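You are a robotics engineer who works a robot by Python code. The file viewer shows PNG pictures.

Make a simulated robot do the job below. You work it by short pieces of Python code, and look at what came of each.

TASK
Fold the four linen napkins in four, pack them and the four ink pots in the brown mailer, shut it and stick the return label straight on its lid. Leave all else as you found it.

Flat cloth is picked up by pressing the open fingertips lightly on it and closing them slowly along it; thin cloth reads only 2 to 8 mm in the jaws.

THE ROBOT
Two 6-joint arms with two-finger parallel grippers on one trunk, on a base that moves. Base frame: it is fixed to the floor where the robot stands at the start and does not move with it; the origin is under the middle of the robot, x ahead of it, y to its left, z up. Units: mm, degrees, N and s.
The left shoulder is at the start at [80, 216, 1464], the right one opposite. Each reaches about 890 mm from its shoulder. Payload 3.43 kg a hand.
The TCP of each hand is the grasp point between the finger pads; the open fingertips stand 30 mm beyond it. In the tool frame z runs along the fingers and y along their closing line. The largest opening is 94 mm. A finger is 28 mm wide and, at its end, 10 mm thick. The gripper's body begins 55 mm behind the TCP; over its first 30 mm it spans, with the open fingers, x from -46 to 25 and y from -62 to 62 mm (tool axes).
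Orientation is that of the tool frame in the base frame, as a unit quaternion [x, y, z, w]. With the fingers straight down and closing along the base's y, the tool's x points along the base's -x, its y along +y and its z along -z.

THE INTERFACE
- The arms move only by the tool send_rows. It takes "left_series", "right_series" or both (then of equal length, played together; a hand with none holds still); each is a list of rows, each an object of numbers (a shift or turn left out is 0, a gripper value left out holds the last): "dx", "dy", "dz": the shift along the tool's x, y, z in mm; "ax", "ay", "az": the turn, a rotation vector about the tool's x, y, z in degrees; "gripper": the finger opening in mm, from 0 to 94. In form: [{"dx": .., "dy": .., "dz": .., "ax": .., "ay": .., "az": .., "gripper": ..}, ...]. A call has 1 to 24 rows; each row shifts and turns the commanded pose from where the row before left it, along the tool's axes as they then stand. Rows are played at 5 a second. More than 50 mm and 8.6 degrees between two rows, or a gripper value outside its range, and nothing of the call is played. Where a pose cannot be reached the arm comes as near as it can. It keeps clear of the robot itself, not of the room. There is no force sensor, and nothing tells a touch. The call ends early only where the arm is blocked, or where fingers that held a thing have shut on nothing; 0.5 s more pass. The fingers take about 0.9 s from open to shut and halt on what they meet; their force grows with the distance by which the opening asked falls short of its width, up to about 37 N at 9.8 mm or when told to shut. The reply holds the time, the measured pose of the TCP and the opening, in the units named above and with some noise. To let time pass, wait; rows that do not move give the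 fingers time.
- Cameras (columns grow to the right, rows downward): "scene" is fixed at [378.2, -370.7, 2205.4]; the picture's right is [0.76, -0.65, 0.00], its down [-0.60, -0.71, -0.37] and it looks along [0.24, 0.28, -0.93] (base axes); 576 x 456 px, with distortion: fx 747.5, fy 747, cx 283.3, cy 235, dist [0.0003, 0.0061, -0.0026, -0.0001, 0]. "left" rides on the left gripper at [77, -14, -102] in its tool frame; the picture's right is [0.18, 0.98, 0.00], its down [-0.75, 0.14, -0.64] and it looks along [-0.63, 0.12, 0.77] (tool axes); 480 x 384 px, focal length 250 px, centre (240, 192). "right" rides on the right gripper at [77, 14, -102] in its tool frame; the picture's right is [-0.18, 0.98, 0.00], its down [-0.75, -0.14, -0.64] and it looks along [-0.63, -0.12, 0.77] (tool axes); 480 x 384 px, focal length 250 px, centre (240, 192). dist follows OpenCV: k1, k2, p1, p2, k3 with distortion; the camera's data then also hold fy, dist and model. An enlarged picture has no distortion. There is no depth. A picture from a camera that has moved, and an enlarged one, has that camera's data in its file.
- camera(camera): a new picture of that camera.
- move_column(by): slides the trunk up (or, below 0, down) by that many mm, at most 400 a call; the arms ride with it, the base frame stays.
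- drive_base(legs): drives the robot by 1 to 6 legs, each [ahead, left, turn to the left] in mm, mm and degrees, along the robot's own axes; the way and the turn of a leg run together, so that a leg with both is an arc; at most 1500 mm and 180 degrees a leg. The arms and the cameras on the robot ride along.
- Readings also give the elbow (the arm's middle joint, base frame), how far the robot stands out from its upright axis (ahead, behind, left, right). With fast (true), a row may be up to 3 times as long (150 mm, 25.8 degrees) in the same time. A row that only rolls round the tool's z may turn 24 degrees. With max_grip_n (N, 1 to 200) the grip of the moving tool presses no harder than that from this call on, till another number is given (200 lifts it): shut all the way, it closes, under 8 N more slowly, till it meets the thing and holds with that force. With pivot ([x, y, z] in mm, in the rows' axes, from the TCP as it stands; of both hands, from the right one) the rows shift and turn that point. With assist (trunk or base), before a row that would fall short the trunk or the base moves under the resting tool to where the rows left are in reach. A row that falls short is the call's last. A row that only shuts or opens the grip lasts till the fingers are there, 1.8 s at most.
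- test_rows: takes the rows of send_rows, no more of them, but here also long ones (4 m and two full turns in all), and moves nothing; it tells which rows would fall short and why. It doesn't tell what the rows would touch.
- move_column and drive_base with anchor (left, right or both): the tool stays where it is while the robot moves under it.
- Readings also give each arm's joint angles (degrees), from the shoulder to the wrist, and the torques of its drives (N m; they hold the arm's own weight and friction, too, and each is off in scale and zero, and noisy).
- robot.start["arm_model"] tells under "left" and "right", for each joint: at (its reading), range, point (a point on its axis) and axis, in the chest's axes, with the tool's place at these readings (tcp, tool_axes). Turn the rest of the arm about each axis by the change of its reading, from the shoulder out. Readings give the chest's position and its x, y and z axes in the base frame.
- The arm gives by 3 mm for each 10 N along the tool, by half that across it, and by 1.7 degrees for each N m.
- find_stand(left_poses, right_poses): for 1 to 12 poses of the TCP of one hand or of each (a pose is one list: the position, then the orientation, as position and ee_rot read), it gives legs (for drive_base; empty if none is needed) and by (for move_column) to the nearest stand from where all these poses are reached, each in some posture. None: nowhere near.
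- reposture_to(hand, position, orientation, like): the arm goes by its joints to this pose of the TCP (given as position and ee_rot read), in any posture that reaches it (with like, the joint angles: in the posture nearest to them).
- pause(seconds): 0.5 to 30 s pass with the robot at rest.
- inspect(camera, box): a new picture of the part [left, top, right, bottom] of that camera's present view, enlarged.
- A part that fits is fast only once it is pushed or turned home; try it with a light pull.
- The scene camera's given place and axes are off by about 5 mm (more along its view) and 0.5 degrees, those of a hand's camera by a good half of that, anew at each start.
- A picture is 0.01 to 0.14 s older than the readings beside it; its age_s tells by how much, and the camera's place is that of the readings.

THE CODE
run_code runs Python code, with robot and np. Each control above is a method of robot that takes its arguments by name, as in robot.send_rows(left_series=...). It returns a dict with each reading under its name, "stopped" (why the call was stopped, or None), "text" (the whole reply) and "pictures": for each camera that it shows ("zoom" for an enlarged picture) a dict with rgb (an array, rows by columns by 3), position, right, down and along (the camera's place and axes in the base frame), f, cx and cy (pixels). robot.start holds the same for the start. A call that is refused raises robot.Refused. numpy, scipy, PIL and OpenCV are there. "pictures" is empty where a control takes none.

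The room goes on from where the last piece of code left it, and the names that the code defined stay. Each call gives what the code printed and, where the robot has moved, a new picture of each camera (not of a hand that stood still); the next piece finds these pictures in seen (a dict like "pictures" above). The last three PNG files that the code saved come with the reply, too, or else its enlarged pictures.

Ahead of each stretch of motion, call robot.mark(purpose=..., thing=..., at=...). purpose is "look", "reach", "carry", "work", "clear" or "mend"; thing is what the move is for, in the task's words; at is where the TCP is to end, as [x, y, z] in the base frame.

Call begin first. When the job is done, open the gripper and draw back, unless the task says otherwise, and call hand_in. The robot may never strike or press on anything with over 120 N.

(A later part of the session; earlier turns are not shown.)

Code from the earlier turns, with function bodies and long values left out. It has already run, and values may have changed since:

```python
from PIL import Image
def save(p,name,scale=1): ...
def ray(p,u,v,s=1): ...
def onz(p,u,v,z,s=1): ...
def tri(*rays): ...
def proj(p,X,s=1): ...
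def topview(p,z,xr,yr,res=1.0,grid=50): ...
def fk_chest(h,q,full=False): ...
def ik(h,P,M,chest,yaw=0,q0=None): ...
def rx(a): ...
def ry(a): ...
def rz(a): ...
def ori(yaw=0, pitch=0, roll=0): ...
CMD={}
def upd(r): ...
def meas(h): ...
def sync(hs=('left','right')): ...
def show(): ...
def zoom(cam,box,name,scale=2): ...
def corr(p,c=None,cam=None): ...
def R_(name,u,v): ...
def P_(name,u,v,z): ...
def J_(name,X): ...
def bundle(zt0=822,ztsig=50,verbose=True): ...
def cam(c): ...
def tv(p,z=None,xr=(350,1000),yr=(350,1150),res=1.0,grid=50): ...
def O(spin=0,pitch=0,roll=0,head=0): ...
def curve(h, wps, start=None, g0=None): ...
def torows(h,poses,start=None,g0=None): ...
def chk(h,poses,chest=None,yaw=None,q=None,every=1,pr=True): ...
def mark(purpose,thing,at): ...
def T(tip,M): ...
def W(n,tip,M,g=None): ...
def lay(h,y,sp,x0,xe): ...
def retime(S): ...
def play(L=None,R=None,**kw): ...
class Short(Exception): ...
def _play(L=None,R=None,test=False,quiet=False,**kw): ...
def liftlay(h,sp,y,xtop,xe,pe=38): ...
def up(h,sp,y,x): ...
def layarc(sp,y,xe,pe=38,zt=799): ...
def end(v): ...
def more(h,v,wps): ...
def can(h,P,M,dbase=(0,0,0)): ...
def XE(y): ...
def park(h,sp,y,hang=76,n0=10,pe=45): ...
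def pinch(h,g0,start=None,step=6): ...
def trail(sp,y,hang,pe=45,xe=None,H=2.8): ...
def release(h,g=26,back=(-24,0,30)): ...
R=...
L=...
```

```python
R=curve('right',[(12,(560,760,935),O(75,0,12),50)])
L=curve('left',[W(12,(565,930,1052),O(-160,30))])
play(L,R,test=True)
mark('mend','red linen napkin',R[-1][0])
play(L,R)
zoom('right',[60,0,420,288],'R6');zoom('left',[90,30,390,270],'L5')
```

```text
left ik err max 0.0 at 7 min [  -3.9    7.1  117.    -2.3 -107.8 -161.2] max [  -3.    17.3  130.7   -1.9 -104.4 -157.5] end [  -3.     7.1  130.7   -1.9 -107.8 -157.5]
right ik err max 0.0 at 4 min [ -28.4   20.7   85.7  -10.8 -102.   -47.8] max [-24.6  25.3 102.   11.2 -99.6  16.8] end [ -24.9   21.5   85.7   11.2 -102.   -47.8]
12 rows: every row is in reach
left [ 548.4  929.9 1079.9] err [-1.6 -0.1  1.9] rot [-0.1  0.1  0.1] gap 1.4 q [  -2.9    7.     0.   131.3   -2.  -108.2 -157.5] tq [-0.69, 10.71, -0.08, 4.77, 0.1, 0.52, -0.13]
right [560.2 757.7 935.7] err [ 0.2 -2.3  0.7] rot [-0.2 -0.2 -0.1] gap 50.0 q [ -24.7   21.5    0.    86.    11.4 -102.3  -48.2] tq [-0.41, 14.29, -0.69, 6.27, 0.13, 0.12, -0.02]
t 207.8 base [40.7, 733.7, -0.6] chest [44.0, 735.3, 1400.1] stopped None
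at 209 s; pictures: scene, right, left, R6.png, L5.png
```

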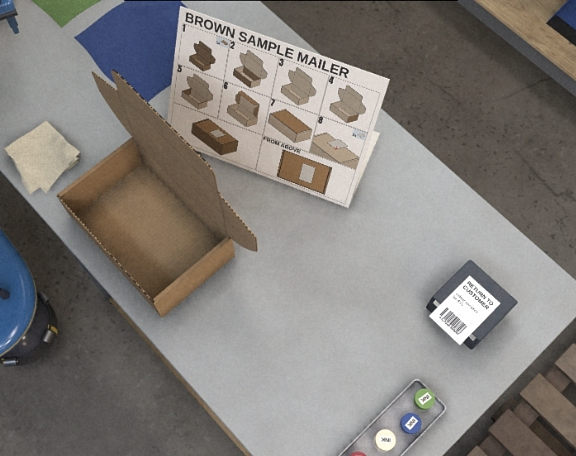

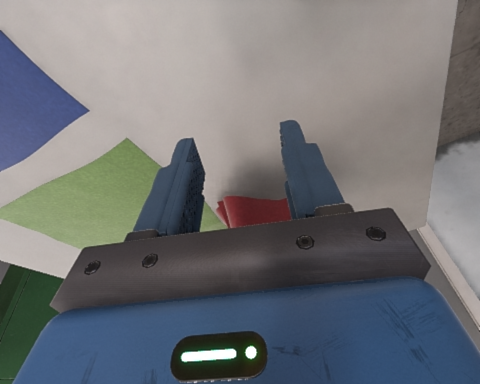

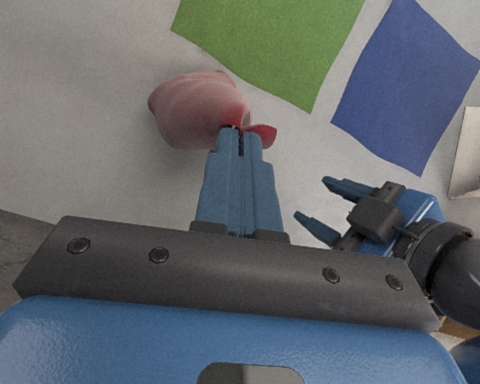

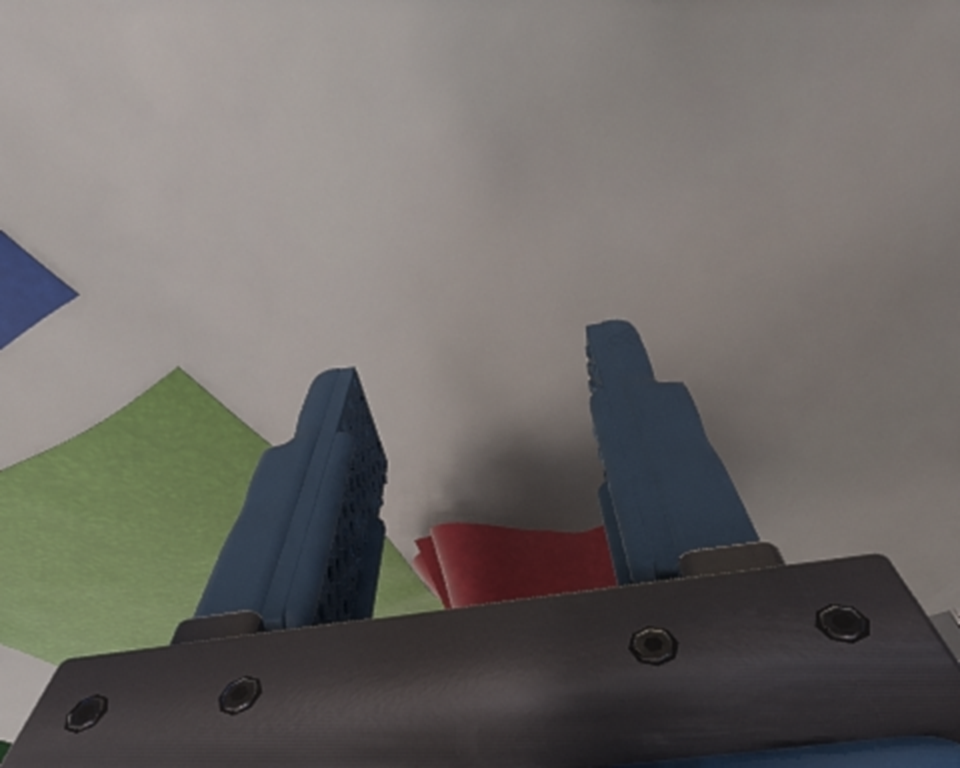

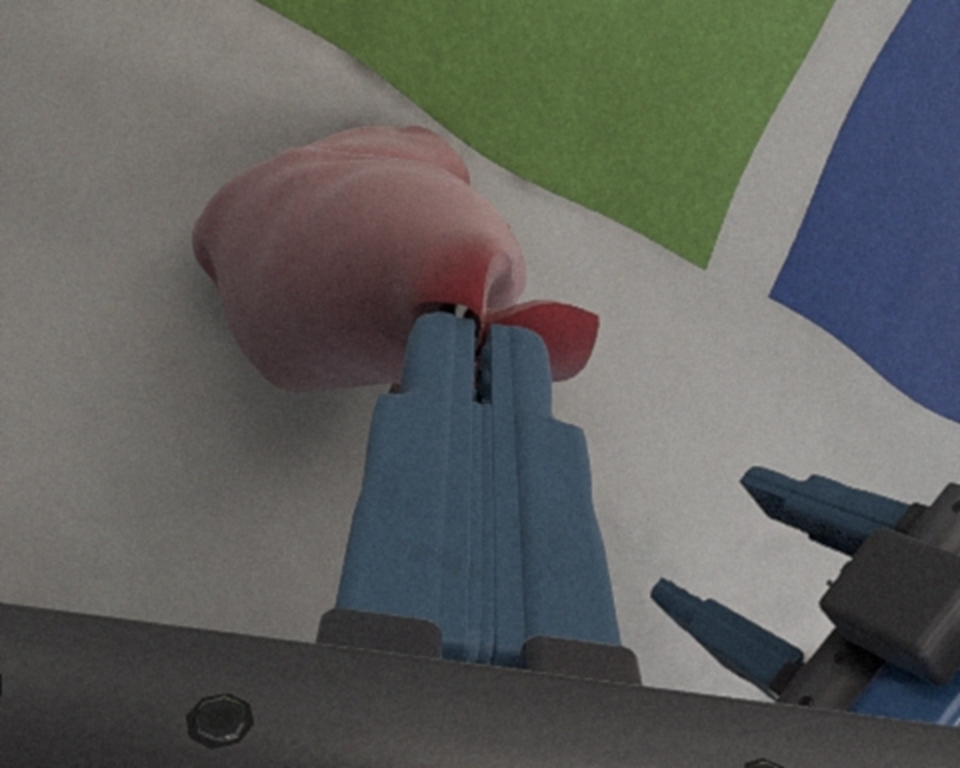

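```python
R=curve('right',[(7,(545,745,925),O(85,0,62),50)])
play(None,R,test=True)
mark('look','red linen napkin',R[-1][0])
play(None,R)
zoom('right',[90,0,390,240],'R6')
```

```text
right ik err max 0.0 at 6 min [-22.2  11.3  79.7  17.8 -98.8 -81.2] max [ -6.7  18.9  89.5  61.8 -85.1 -50.7] end [ -6.7  11.3  79.7  61.8 -85.1 -81.2]
7 rows: every row is in reach
left [ 548.9  929.3 1079.6] err [-1.1 -0.7  1.6] rot [-0.1  0.1  0.1] gap 1.4 q [  -3.     7.     0.   131.3   -2.  -108.1 -157.5] tq [-1.23, 10.96, -0.2, 5.14, 0.04, 0.62, -0.06]
right [545.  742.3 925.6] err [ 0.  -2.7  0.6] rot [-0.1 -0.2 -0.2] gap 50.0 q [ -6.4  11.4   0.   79.8  62.  -85.6 -81.5] tq [-0.05, 11.03, -0.71, 6.01, 1.17, 0.25, -0.09]
t 211.8 base [40.7, 733.8, -0.6] chest [44.2, 735.0, 1400.1] stopped None
at 212 s; pictures: scene, right, R6.png
```

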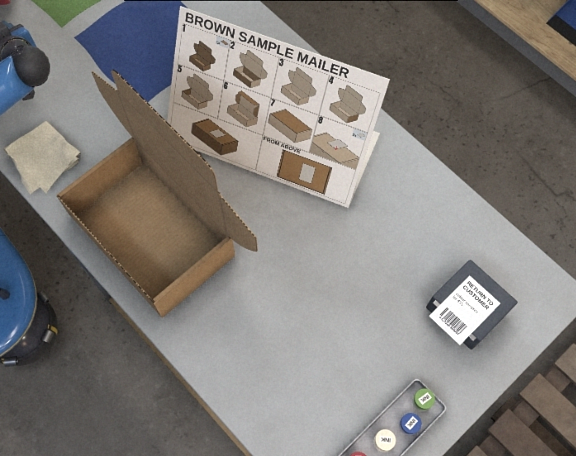

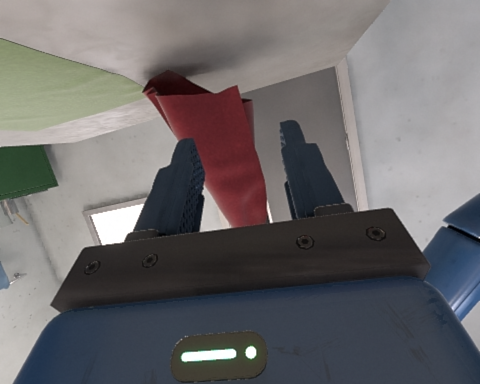

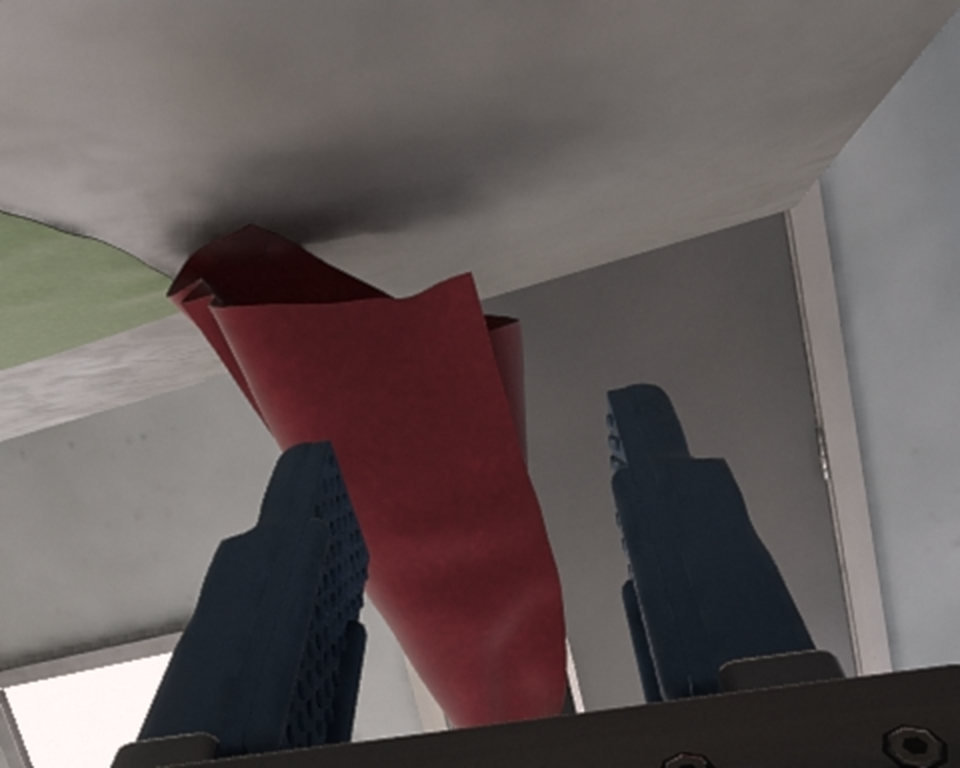

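```python
z=zoom('right',[130,55,280,135],'R7')
Image.open('R7.png').rotate(180).save('R7r.png')
for y in(880,900,920,940):
    o,d=R_('R6',471,273);print('corner',o+d*(y-o[1])/d[1]);
for y in(940,960,980):
    o,d=R_('R6',250,224);print('low',o+d*(y-o[1])/d[1]);
zoom('left',[140,50,300,178],'L5')
```

```text
corner [547.2 880.  852. ]
corner [548.8 900.  847.9]
corner [550.5 920.  843.7]
corner [552.1 940.  839.6]
low [631.5 940.  799.9]
low [638.1 960.  793.3]
low [644.6 980.  786.7]
at 212 s; pictures: R7.png, R7r.png, L5.png
```

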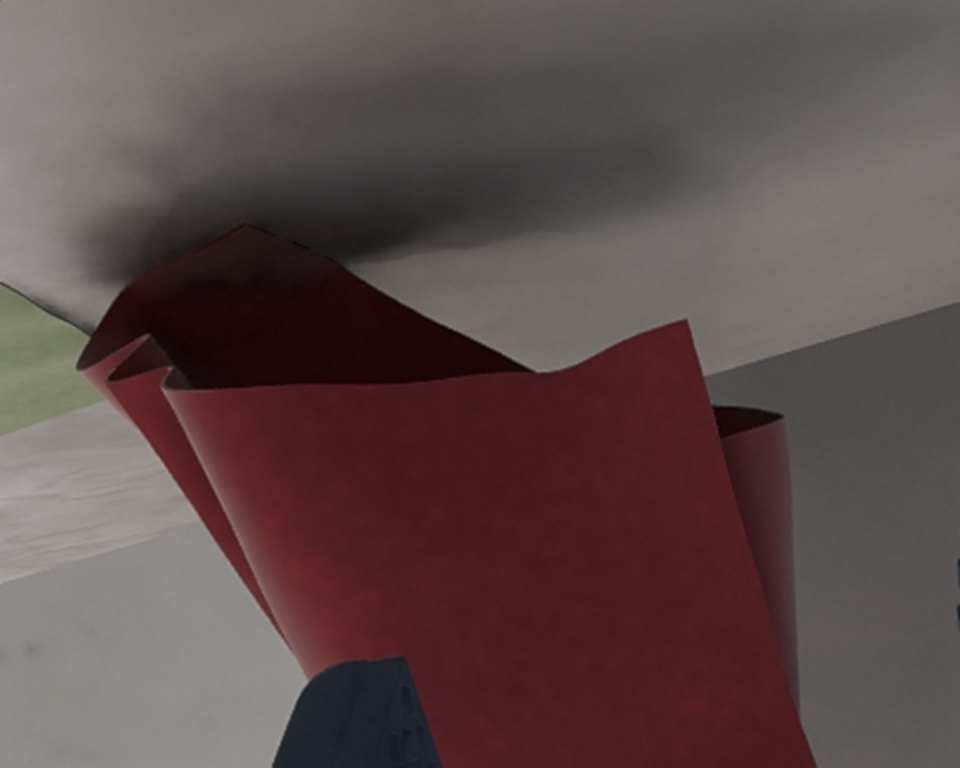

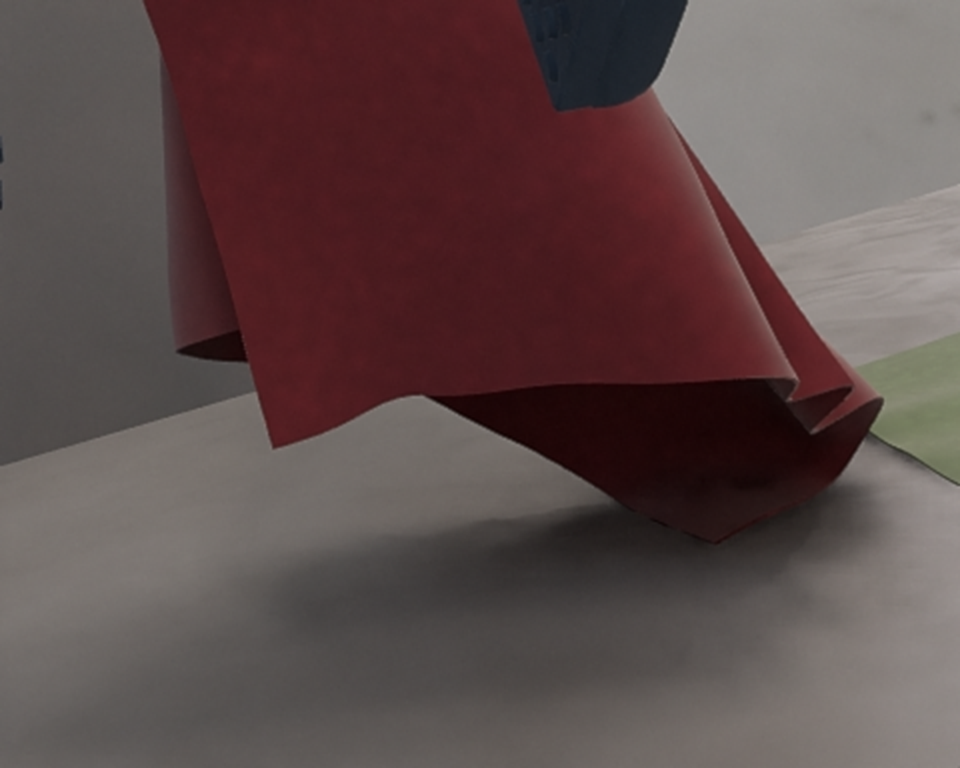

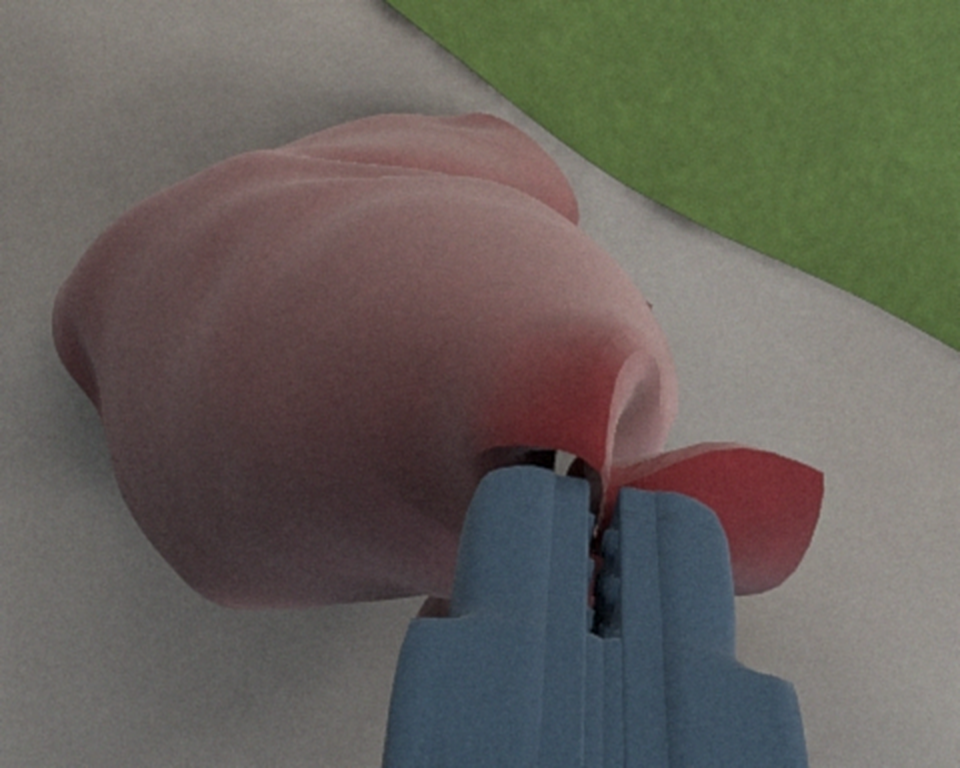

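```python
R=curve('right',[(7,(470,700,930),O(45,0,25),40),(10,(440,770,915),O(0,0,0),36)])
L=curve('left',[W(6,(500,862,1058),O(-160,30)),W(4,(490,905,1005),O(-152,26,-5)),W(7,(470,1020,890),O(-135,12,-18))])
play(L,R,test=True)
mark('mend','red linen napkin',L[-1][0])
play(L,R)
zoom('right',[160,0,480,256],'R6')
Image.fromarray(tv(cam('right'),801,xr=(360,660),yr=(720,1020),res=0.4,grid=25)).save('b.png');Image.fromarray(tv(cam('left'),801,xr=(360,660),yr=(720,1020),res=0.4,grid=25)).save('a.png')
```

```text
left ik err max 0.0 at 5 min [ -18.4   -7.   112.6  -10.1 -111.9 -155.7] max [  26.2    5.5  140.2   22.2 -104.2 -145.2] end [  26.2   -3.   112.6   22.2 -105.8 -155.7]
right ik err max 0.0 at 6 min [ -38.9    0.8   87.3    0.  -109.6  -71.7] max [ -6.8   9.1 111.4  56.2 -86.1  38.3] end [ -38.9    9.1  100.5    0.  -109.6   38.3]
17 rows: every row is in reach
left [ 462.7 1028.   919.8] err [-1.4 -1.3  1.9] rot [-0.2  0.3  0.3] gap 1.4 q [  26.3   -3.3    0.   113.3   22.3 -105.8 -155.8] tq [-0.95, 8.36, -0.31, 6.1, 0.5, 0.2, 0.12]
right [439.  767.5 915.5] err [-1.  -2.5  0.5] rot [-0.  -0.2  0.2] gap 36.9 q [ -38.9    8.8    0.   101.    -0.2 -109.7   38.3] tq [0.37, 10.07, -0.78, 6.19, 0.13, 0.2, -0.12]
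t 215.7 base [40.7, 733.8, -0.6] chest [43.6, 734.8, 1400.1] stopped None
at 216 s; pictures: scene, right, left, R6.png, b.png, a.png
```

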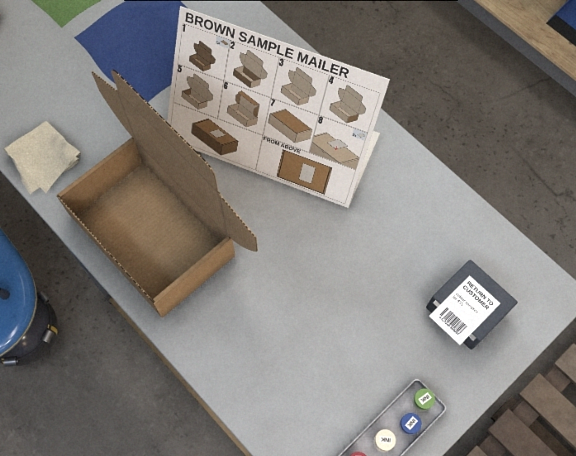

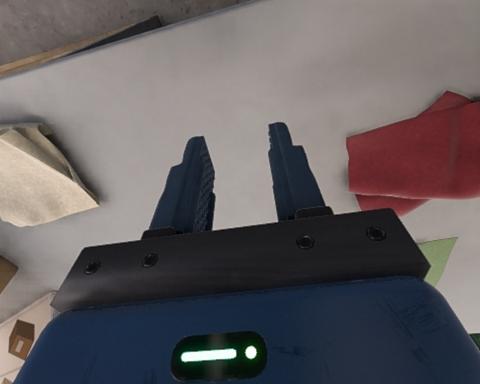

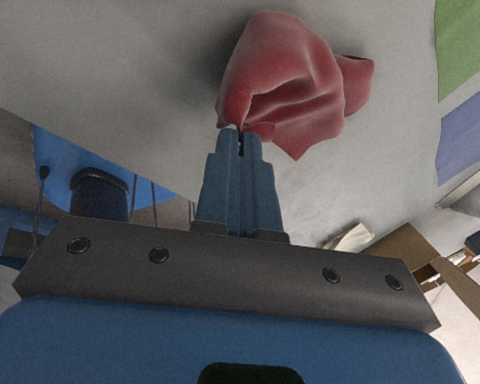

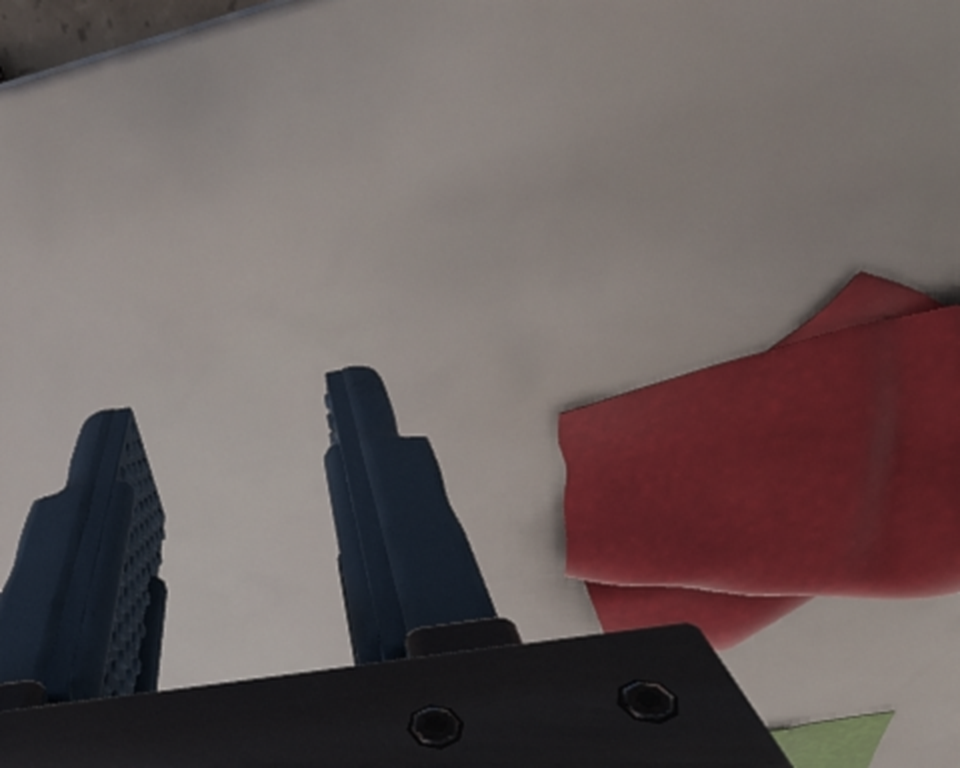

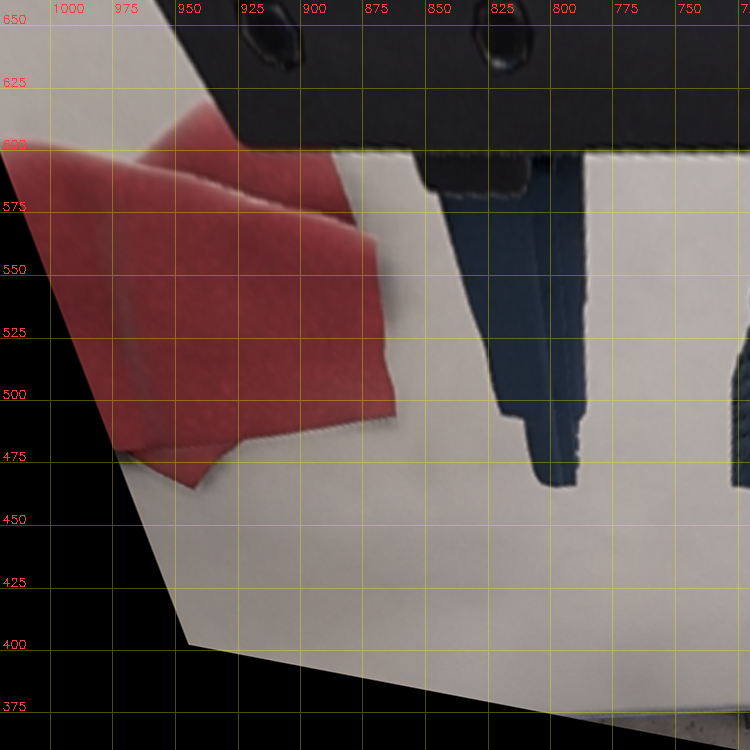

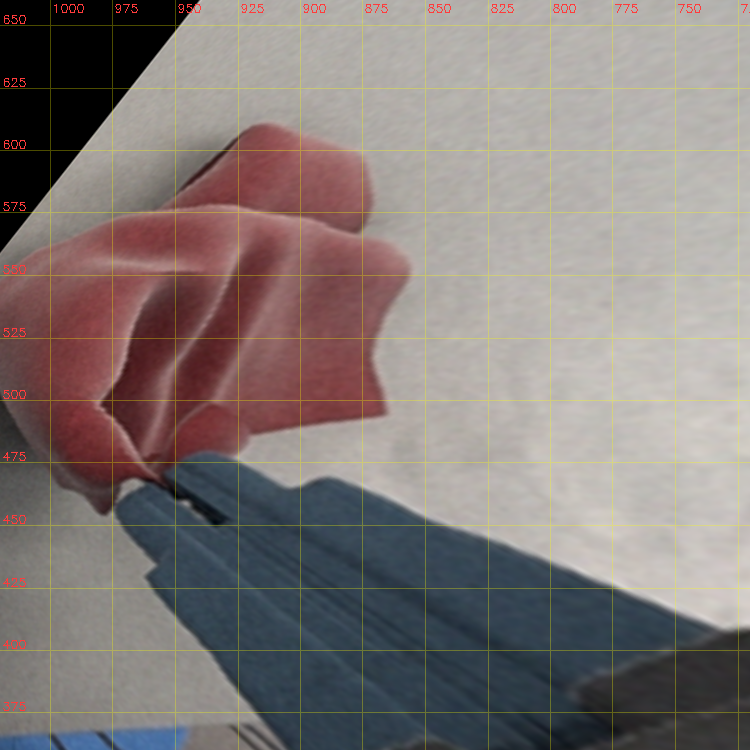

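```python
R=curve('right',[(6,(506,895,865),O(8,0),33),(3,(507.5,898,838),None,None),(2,(507.5,898,827.5),None,None)])
L=curve('left',[W(6,(466,1035,895),O(-138,12,-20))])
mark('mend','red linen napkin',R[-1][0])
play(L,R)
play(None,pinch('right',33,step=5))
R=curve('right',[W(5,(500,870,880),O(5,8))]);L=curve('left',[W(5,(480,1015,910),O(-145,15,-12))])
play(L,R)
zoom('right',[120,0,480,288],'R6')
```

```text
left [ 458.5 1044.3  924.3] err [-1.6 -1.   1.7] rot [-0.3  0.3  0.2] gap 1.4 q [  30.2   -2.1    0.   112.4   24.7 -108.2 -161.5] tq [-0.89, 9.28, -0.95, 5.64, 0.63, 0.03, -0.02]
right [507.6 896.5 831.7] err [ 0.1 -1.5  4.2] rot [-0.4 -0.4 -0. ] gap 30.9 q [-45.   33.2   0.   48.8   0.1 -81.5  36.3] tq [0.34, 12.07, -0.73, 3.36, -0.1, 0.18, -0.09]
t 218.5 base [40.7, 733.7, -0.6] chest [43.1, 735.2, 1400.2] stopped None
left [ 458.5 1044.2  924.5] err [-1.6 -1.1  1.9] rot [-0.3  0.3  0.2] gap 1.4 q [  30.2   -2.1    0.   112.4   24.8 -108.2 -161.5] tq [-0.7, 8.9, -0.68, 5.87, 0.53, 0.07, -0.02]
right [507.8 897.4 831.8] err [ 0.3 -0.6  4.3] rot [-0.4 -0.3 -0. ] gap 4.2 q [-45.   33.6   0.   48.1   0.2 -81.4  36.2] tq [0.05, 12.32, -0.72, 2.99, -0.14, 0.02, -0.06]
t 225.9 base [40.7, 733.7, -0.6] chest [43.1, 735.1, 1400.1] stopped None
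left [ 471.7 1020.1  939.8] err [-0.7 -1.1  1.5] rot [-0.3  0.2 -0.2] gap 1.4 q [  21.8   -4.5    0.   118.9   17.2 -103.7 -161.7] tq [-0.85, 8.62, -0.62, 6.2, 0.49, 0.24, 0.06]
right [495.4 867.5 909.8] err [-0.4 -2.5  0.1] rot [ 0.1 -0.   0.1] gap 1.9 q [-46.   22.5   0.   80.1  -5.8 -97.   39.4] tq [-0.08, 15.02, -0.68, 5.92, -0.11, 0.29, -0.07]
t 227.5 base [40.7, 733.7, -0.6] chest [43.9, 735.5, 1400.1] stopped None
at 228 s; pictures: scene, right, left, R6.png
```

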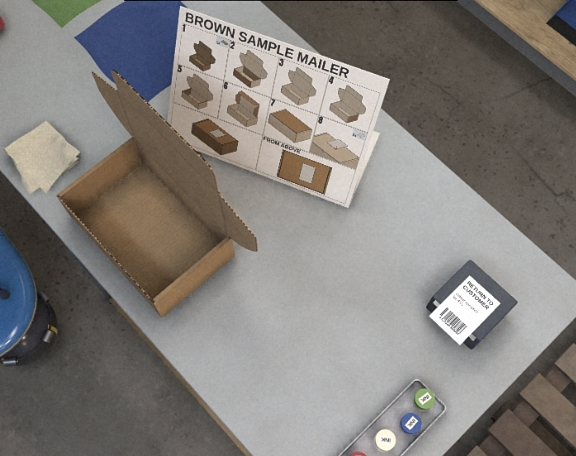

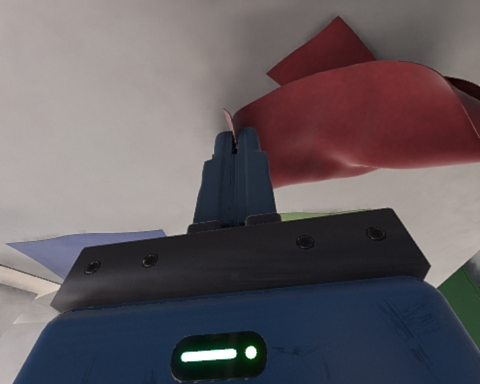

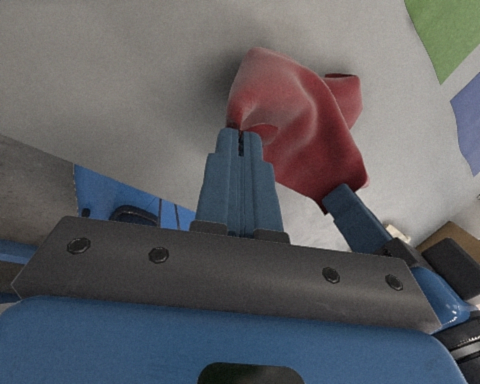

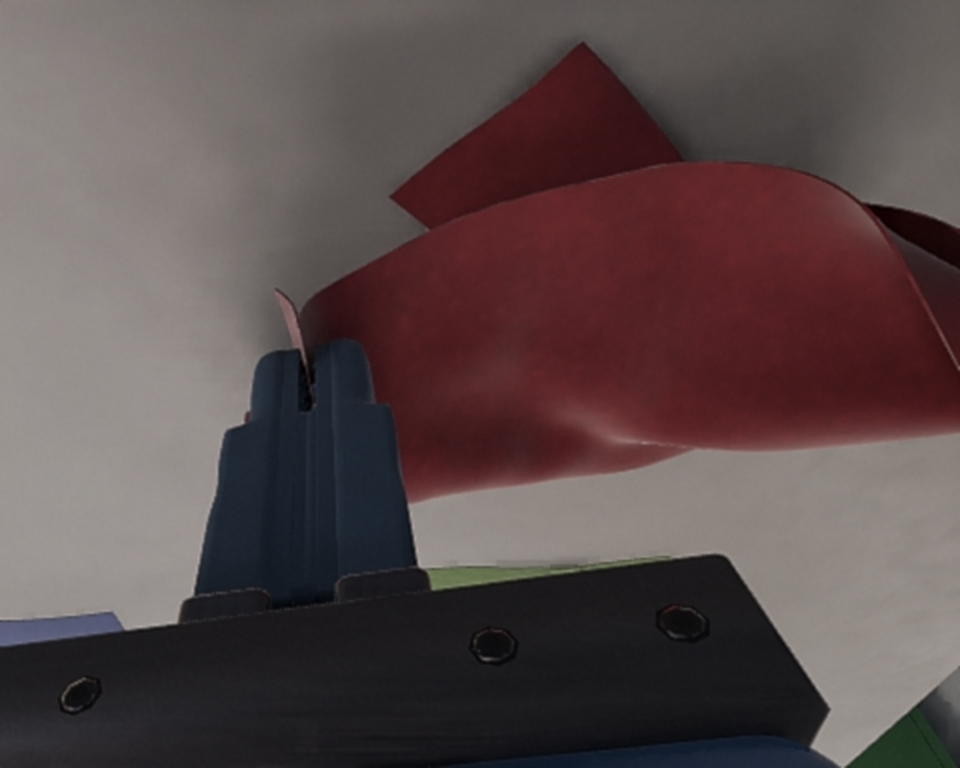

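```python
R=curve('right',[W(6,(520,800,1010),O(0,26)),W(6,(648,748,1052),O(0,30)),(2,None,None,None)])
L=curve('left',[W(6,(510,955,1015),O(-155,28,-4)),W(6,(643,908,1052),O(-166,30)),(2,None,None,None)])
mark('mend','red linen napkin',(632,830,1080))
play(L,R)
zoom('right',[160,0,480,256],'R6');zoom('left',[100,20,420,276],'L5')
```

```text
left [ 626.8  907.6 1080. ] err [-1.2 -0.4  2. ] rot [-0.1 -0.1 -0.2] gap 1.4 q [  -5.3   17.5    0.   116.    -2.9 -103.7 -161.3] tq [-0.65, 14.14, -0.04, 5.21, 0.12, 0.6, -0.02]
right [ 631.8  745.9 1078.8] err [-1.2 -2.1  0.8] rot [ 0.1 -0.3 -0. ] gap 1.9 q [ -29.9   26.1    0.   101.6  -14.5 -100.5   23.1] tq [0.52, 15.45, -0.67, 5.91, -0.16, 0.58, -0.1]
t 230.6 base [40.7, 733.7, -0.6] chest [43.7, 735.4, 1400.1] stopped None
at 231 s; pictures: scene, right, left, R6.png, L5.png
```

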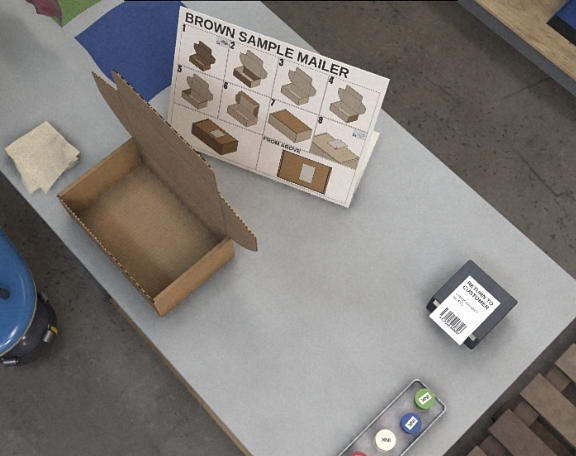

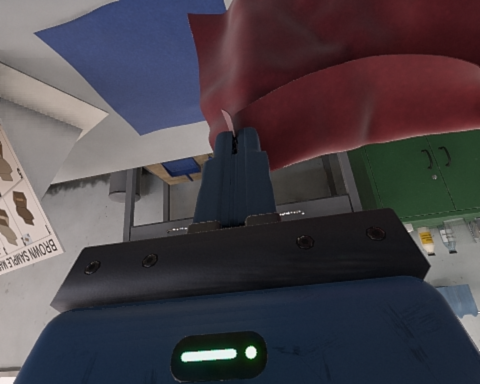

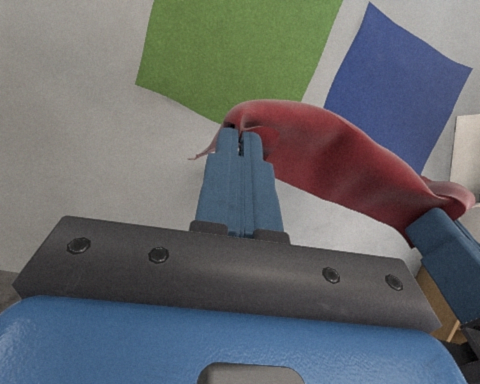

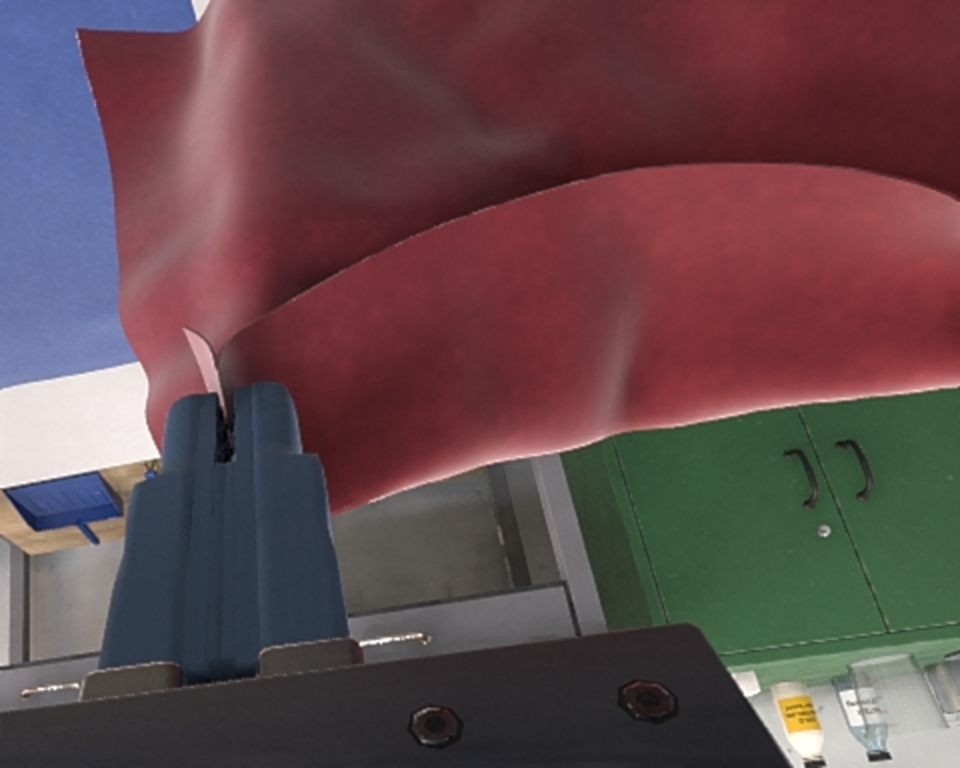

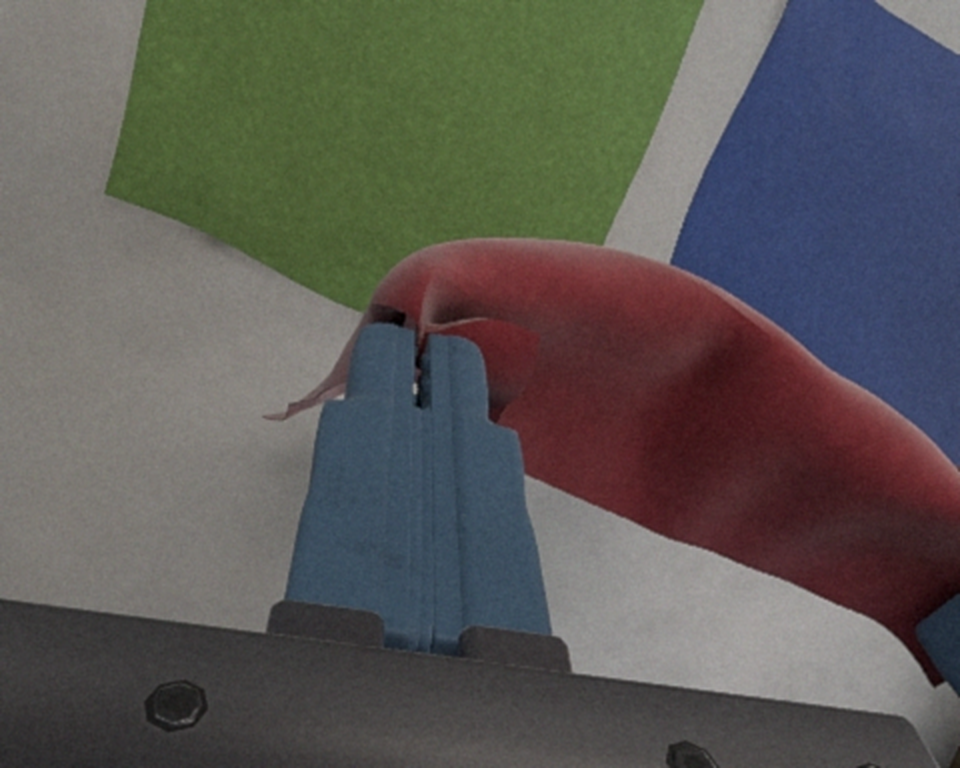

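```python
def flatlay(y,sp,dx=0,dy=0):
    return [W(3,(622+dx,y,1016),O(sp,30)),W(3,(555+dx,y+dy*.3,978),O(sp,27)),W(4,(468+dx,y+dy*.6,905),O(sp,18)),W(3,(420+dx,y+dy,840),O(sp,6)),W(4,(402+dx,y+dy,803),O(sp,0))]
R=curve('right',flatlay(748,0,4,-4));L=curve('left',flatlay(908,-166,-3,4))
play(L,R,test=True)
mark('mend','red linen napkin',(402,828,833))
play(L,R)
zoom('right',[160,0,480,256],'R6');zoom('left',[100,0,480,300],'L5')
```

```text
left ik err max 0.0 at 11 min [  -7.9  -13.8  109.3   -3.4 -101.4 -161.3] max [  -5.5   15.9  125.6   -0.   -95.3 -157.9] end [  -7.4  -12.7  109.3   -0.   -96.5 -158. ]
right ik err max 0.0 at 6 min [-40.    0.2  95.6 -15.1 -99.3  23.8] max [-30.   25.  111.1   0.  -96.2  38.7] end [-38.9   1.   95.6   0.  -96.5  38.3]
17 rows: every row is in reach
left [399.1 910.8 835.9] err [ 0.1 -1.2  2.9] rot [-0.   0.3 -0.3] gap 1.4 q [  -7.5  -13.     0.   110.    -0.1  -96.8 -157.6] tq [-1.47, 3.5, -0.3, 4.48, 0.04, -0.2, 0.0]
right [405.7 741.  833. ] err [-0.3 -3.   0. ] rot [-0.2 -0.3 -0.2] gap 1.9 q [-38.7   0.5   0.   96.2   0.  -96.3  37.8] tq [-0.04, 8.49, -0.73, 6.42, -0.01, 0.0, -0.06]
t 234.9 base [40.7, 733.8, -0.6] chest [44.0, 735.2, 1400.2] stopped None
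at 235 s; pictures: scene, right, left, R6.png, L5.png
```

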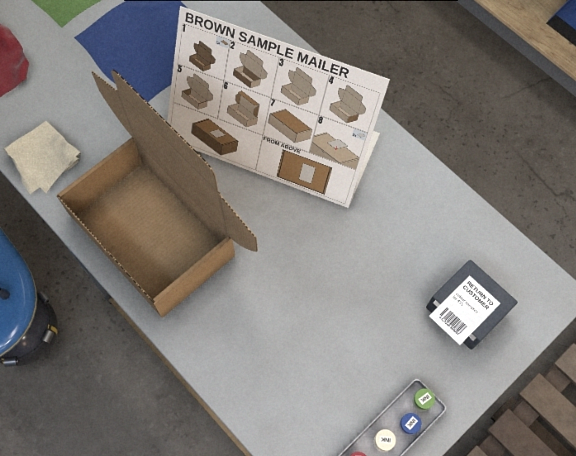

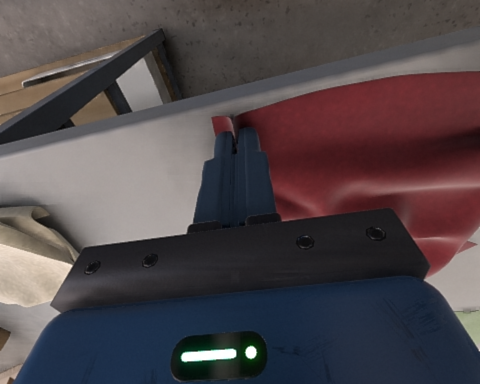

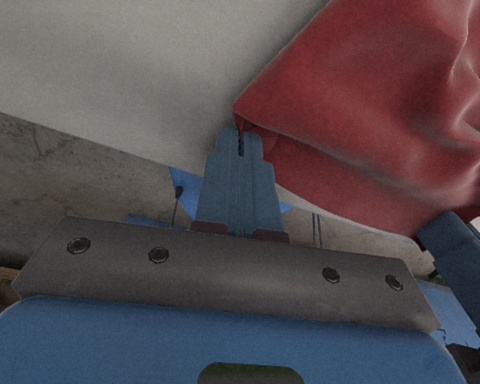

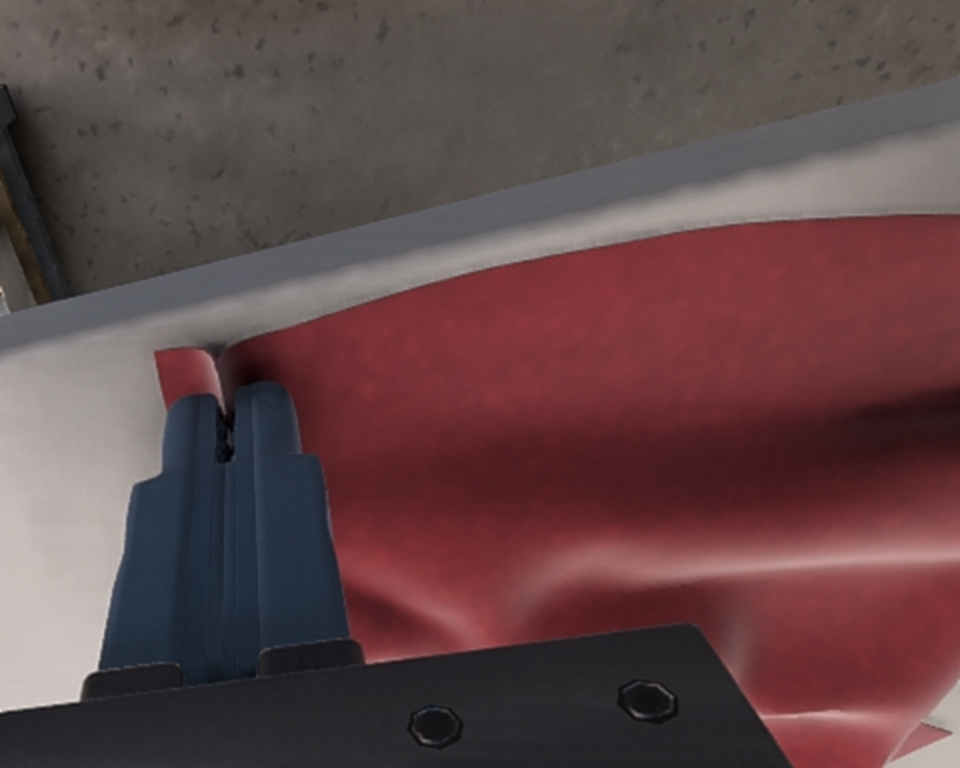

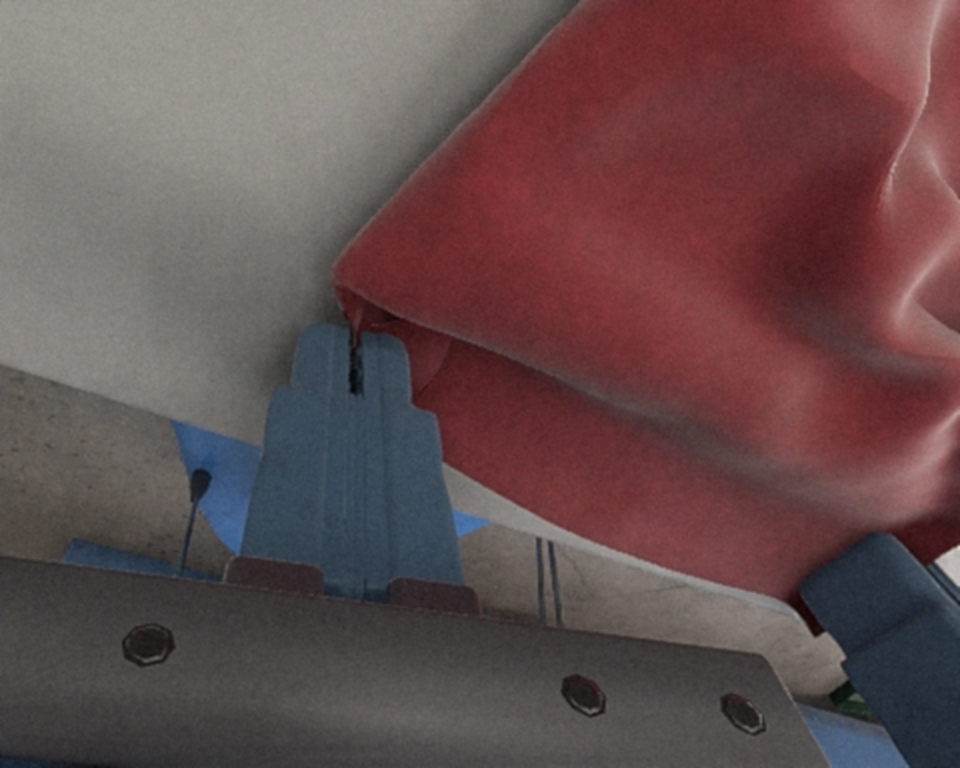

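```python
L=curve('left',[W(4,(392,925,828),O(-166,0)),W(2,(392,925,829),O(-166,0),30),W(2,(392,925,830),O(-166,0),40),W(3,(400,925,875),O(-150,4),50),W(7,(505,915,900),O(-90,0),62)])
R=curve('right',[W(4,(406,744,803.5),O(0,0)),W(2,(406,744,804),O(0,0),20),W(2,(406,744,805),O(0,0),32),W(3,(415,744,860),O(15,2),45),W(7,(508,745,900),O(72,0),62)])
mark('clear','red linen napkin',(506,830,930))
play(L,R)
Image.fromarray(tv(cam('right'),801,xr=(350,700),yr=(670,1020),res=0.4,grid=25)).save('b.png');Image.fromarray(tv(cam('left'),801,xr=(350,700),yr=(670,1020),res=0.4,grid=25)).save('a.png')
```

```text
left [504.9 914.2 932.1] err [-0.1 -0.8  2.1] rot [-0.2 -0.3  0.2] gap 60.4 q [  -4.6    5.8    0.   108.     0.3 -113.6  -84.7] tq [-0.55, 11.7, -0.51, 5.07, 0.15, -0.07, -0.04]
right [508.  742.5 930.6] err [ 0.  -2.5  0.6] rot [ 0.2 -0.  -0. ] gap 62.7 q [ -30.8   15.9    0.    94.2   -0.2 -109.9  -41.9] tq [-0.17, 12.01, -0.67, 6.1, -0.01, 0.11, -0.04]
t 240.2 base [40.7, 733.7, -0.6] chest [44.5, 735.3, 1400.1] stopped None
at 240 s; pictures: scene, right, left, b.png, a.png
```

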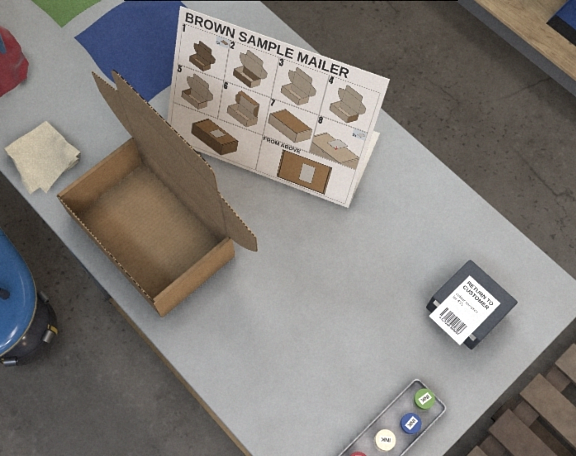

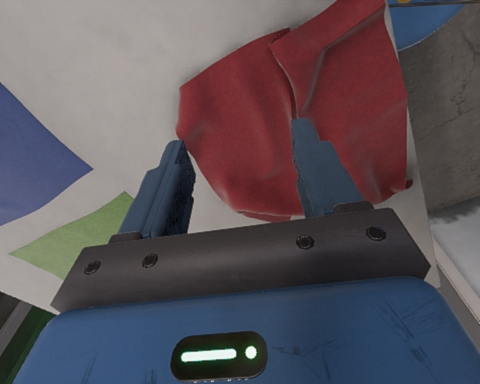

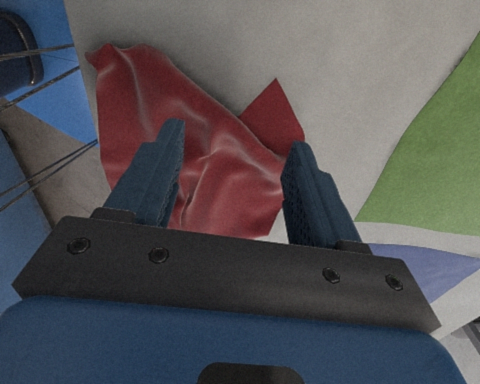

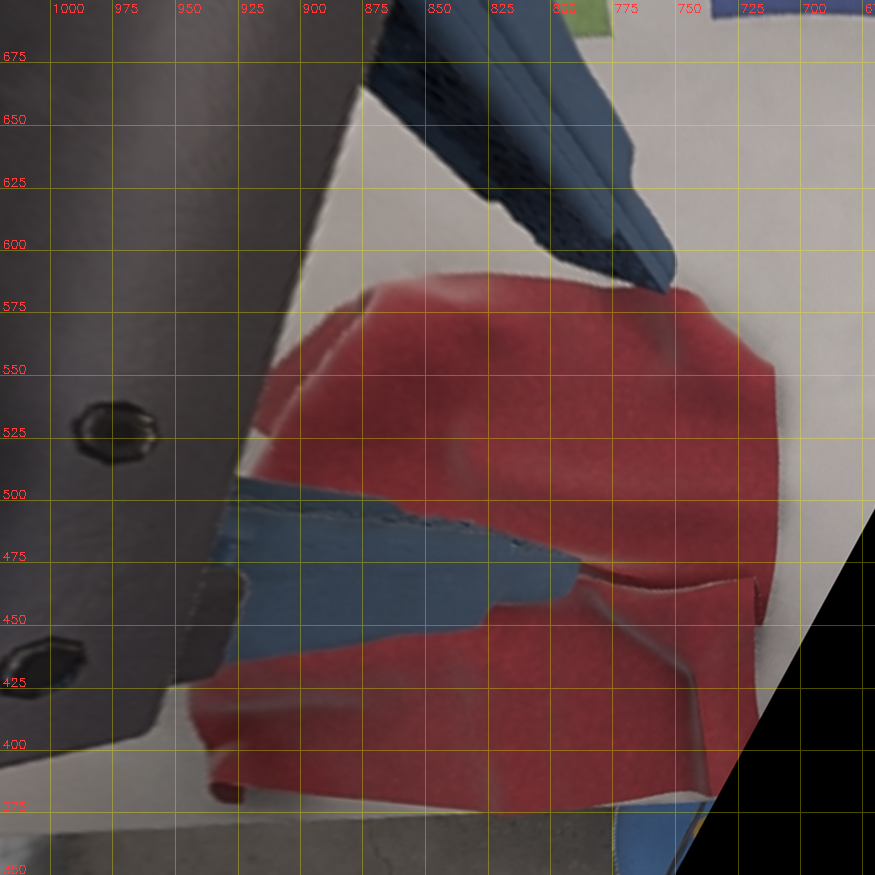

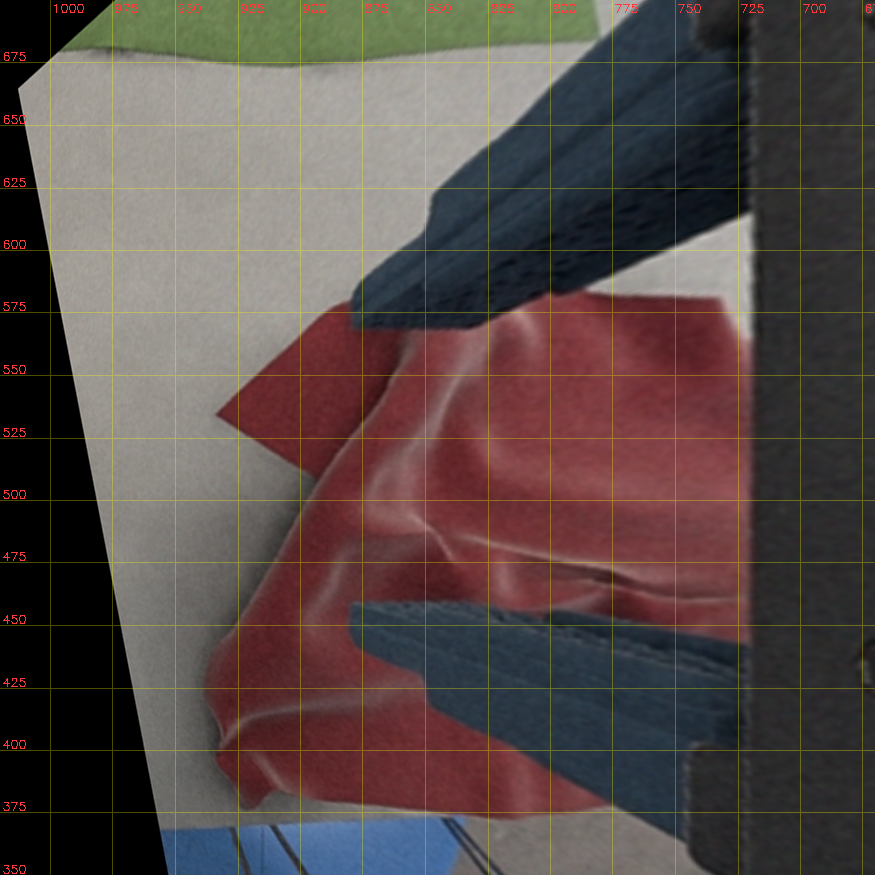

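```python
def base(legs=None,col=None):
    if legs is not None:
        r=upd(robot.drive_base(legs=legs));print('drive',r['stopped'])
    if col is not None:
        r=upd(robot.move_column(by=col));print('col',r['stopped'])
    for h in CMD:
        P,M=meas(h);CMD[h]=(P,M)
    show()
mark('mend','red linen napkin',(432,924,892))
base([[-80,96,0.6]],-36)
```

```text
drive None
col None
left [ 422.8 1016.9  897. ] err [0. 0. 0.] rot [0. 0. 0.] gap 60.4 q [  -4.5    5.8    0.   108.     0.3 -113.6  -84.8] tq [-1.04, 10.86, -0.07, 4.87, 0.04, 0.11, -0.05]
right [427.4 845.3 895.3] err [0. 0. 0.] rot [0. 0. 0.] gap 62.7 q [ -30.9   15.9    0.    94.2   -0.2 -109.8  -41.8] tq [-0.15, 11.92, -0.73, 5.63, 0.0, 0.19, -0.08]
t 243.2 base [-35.3, 833.8, -0.3] chest [-36.3, 833.3, 1364.5] stopped None
at 243 s; pictures: scene, right, left
```

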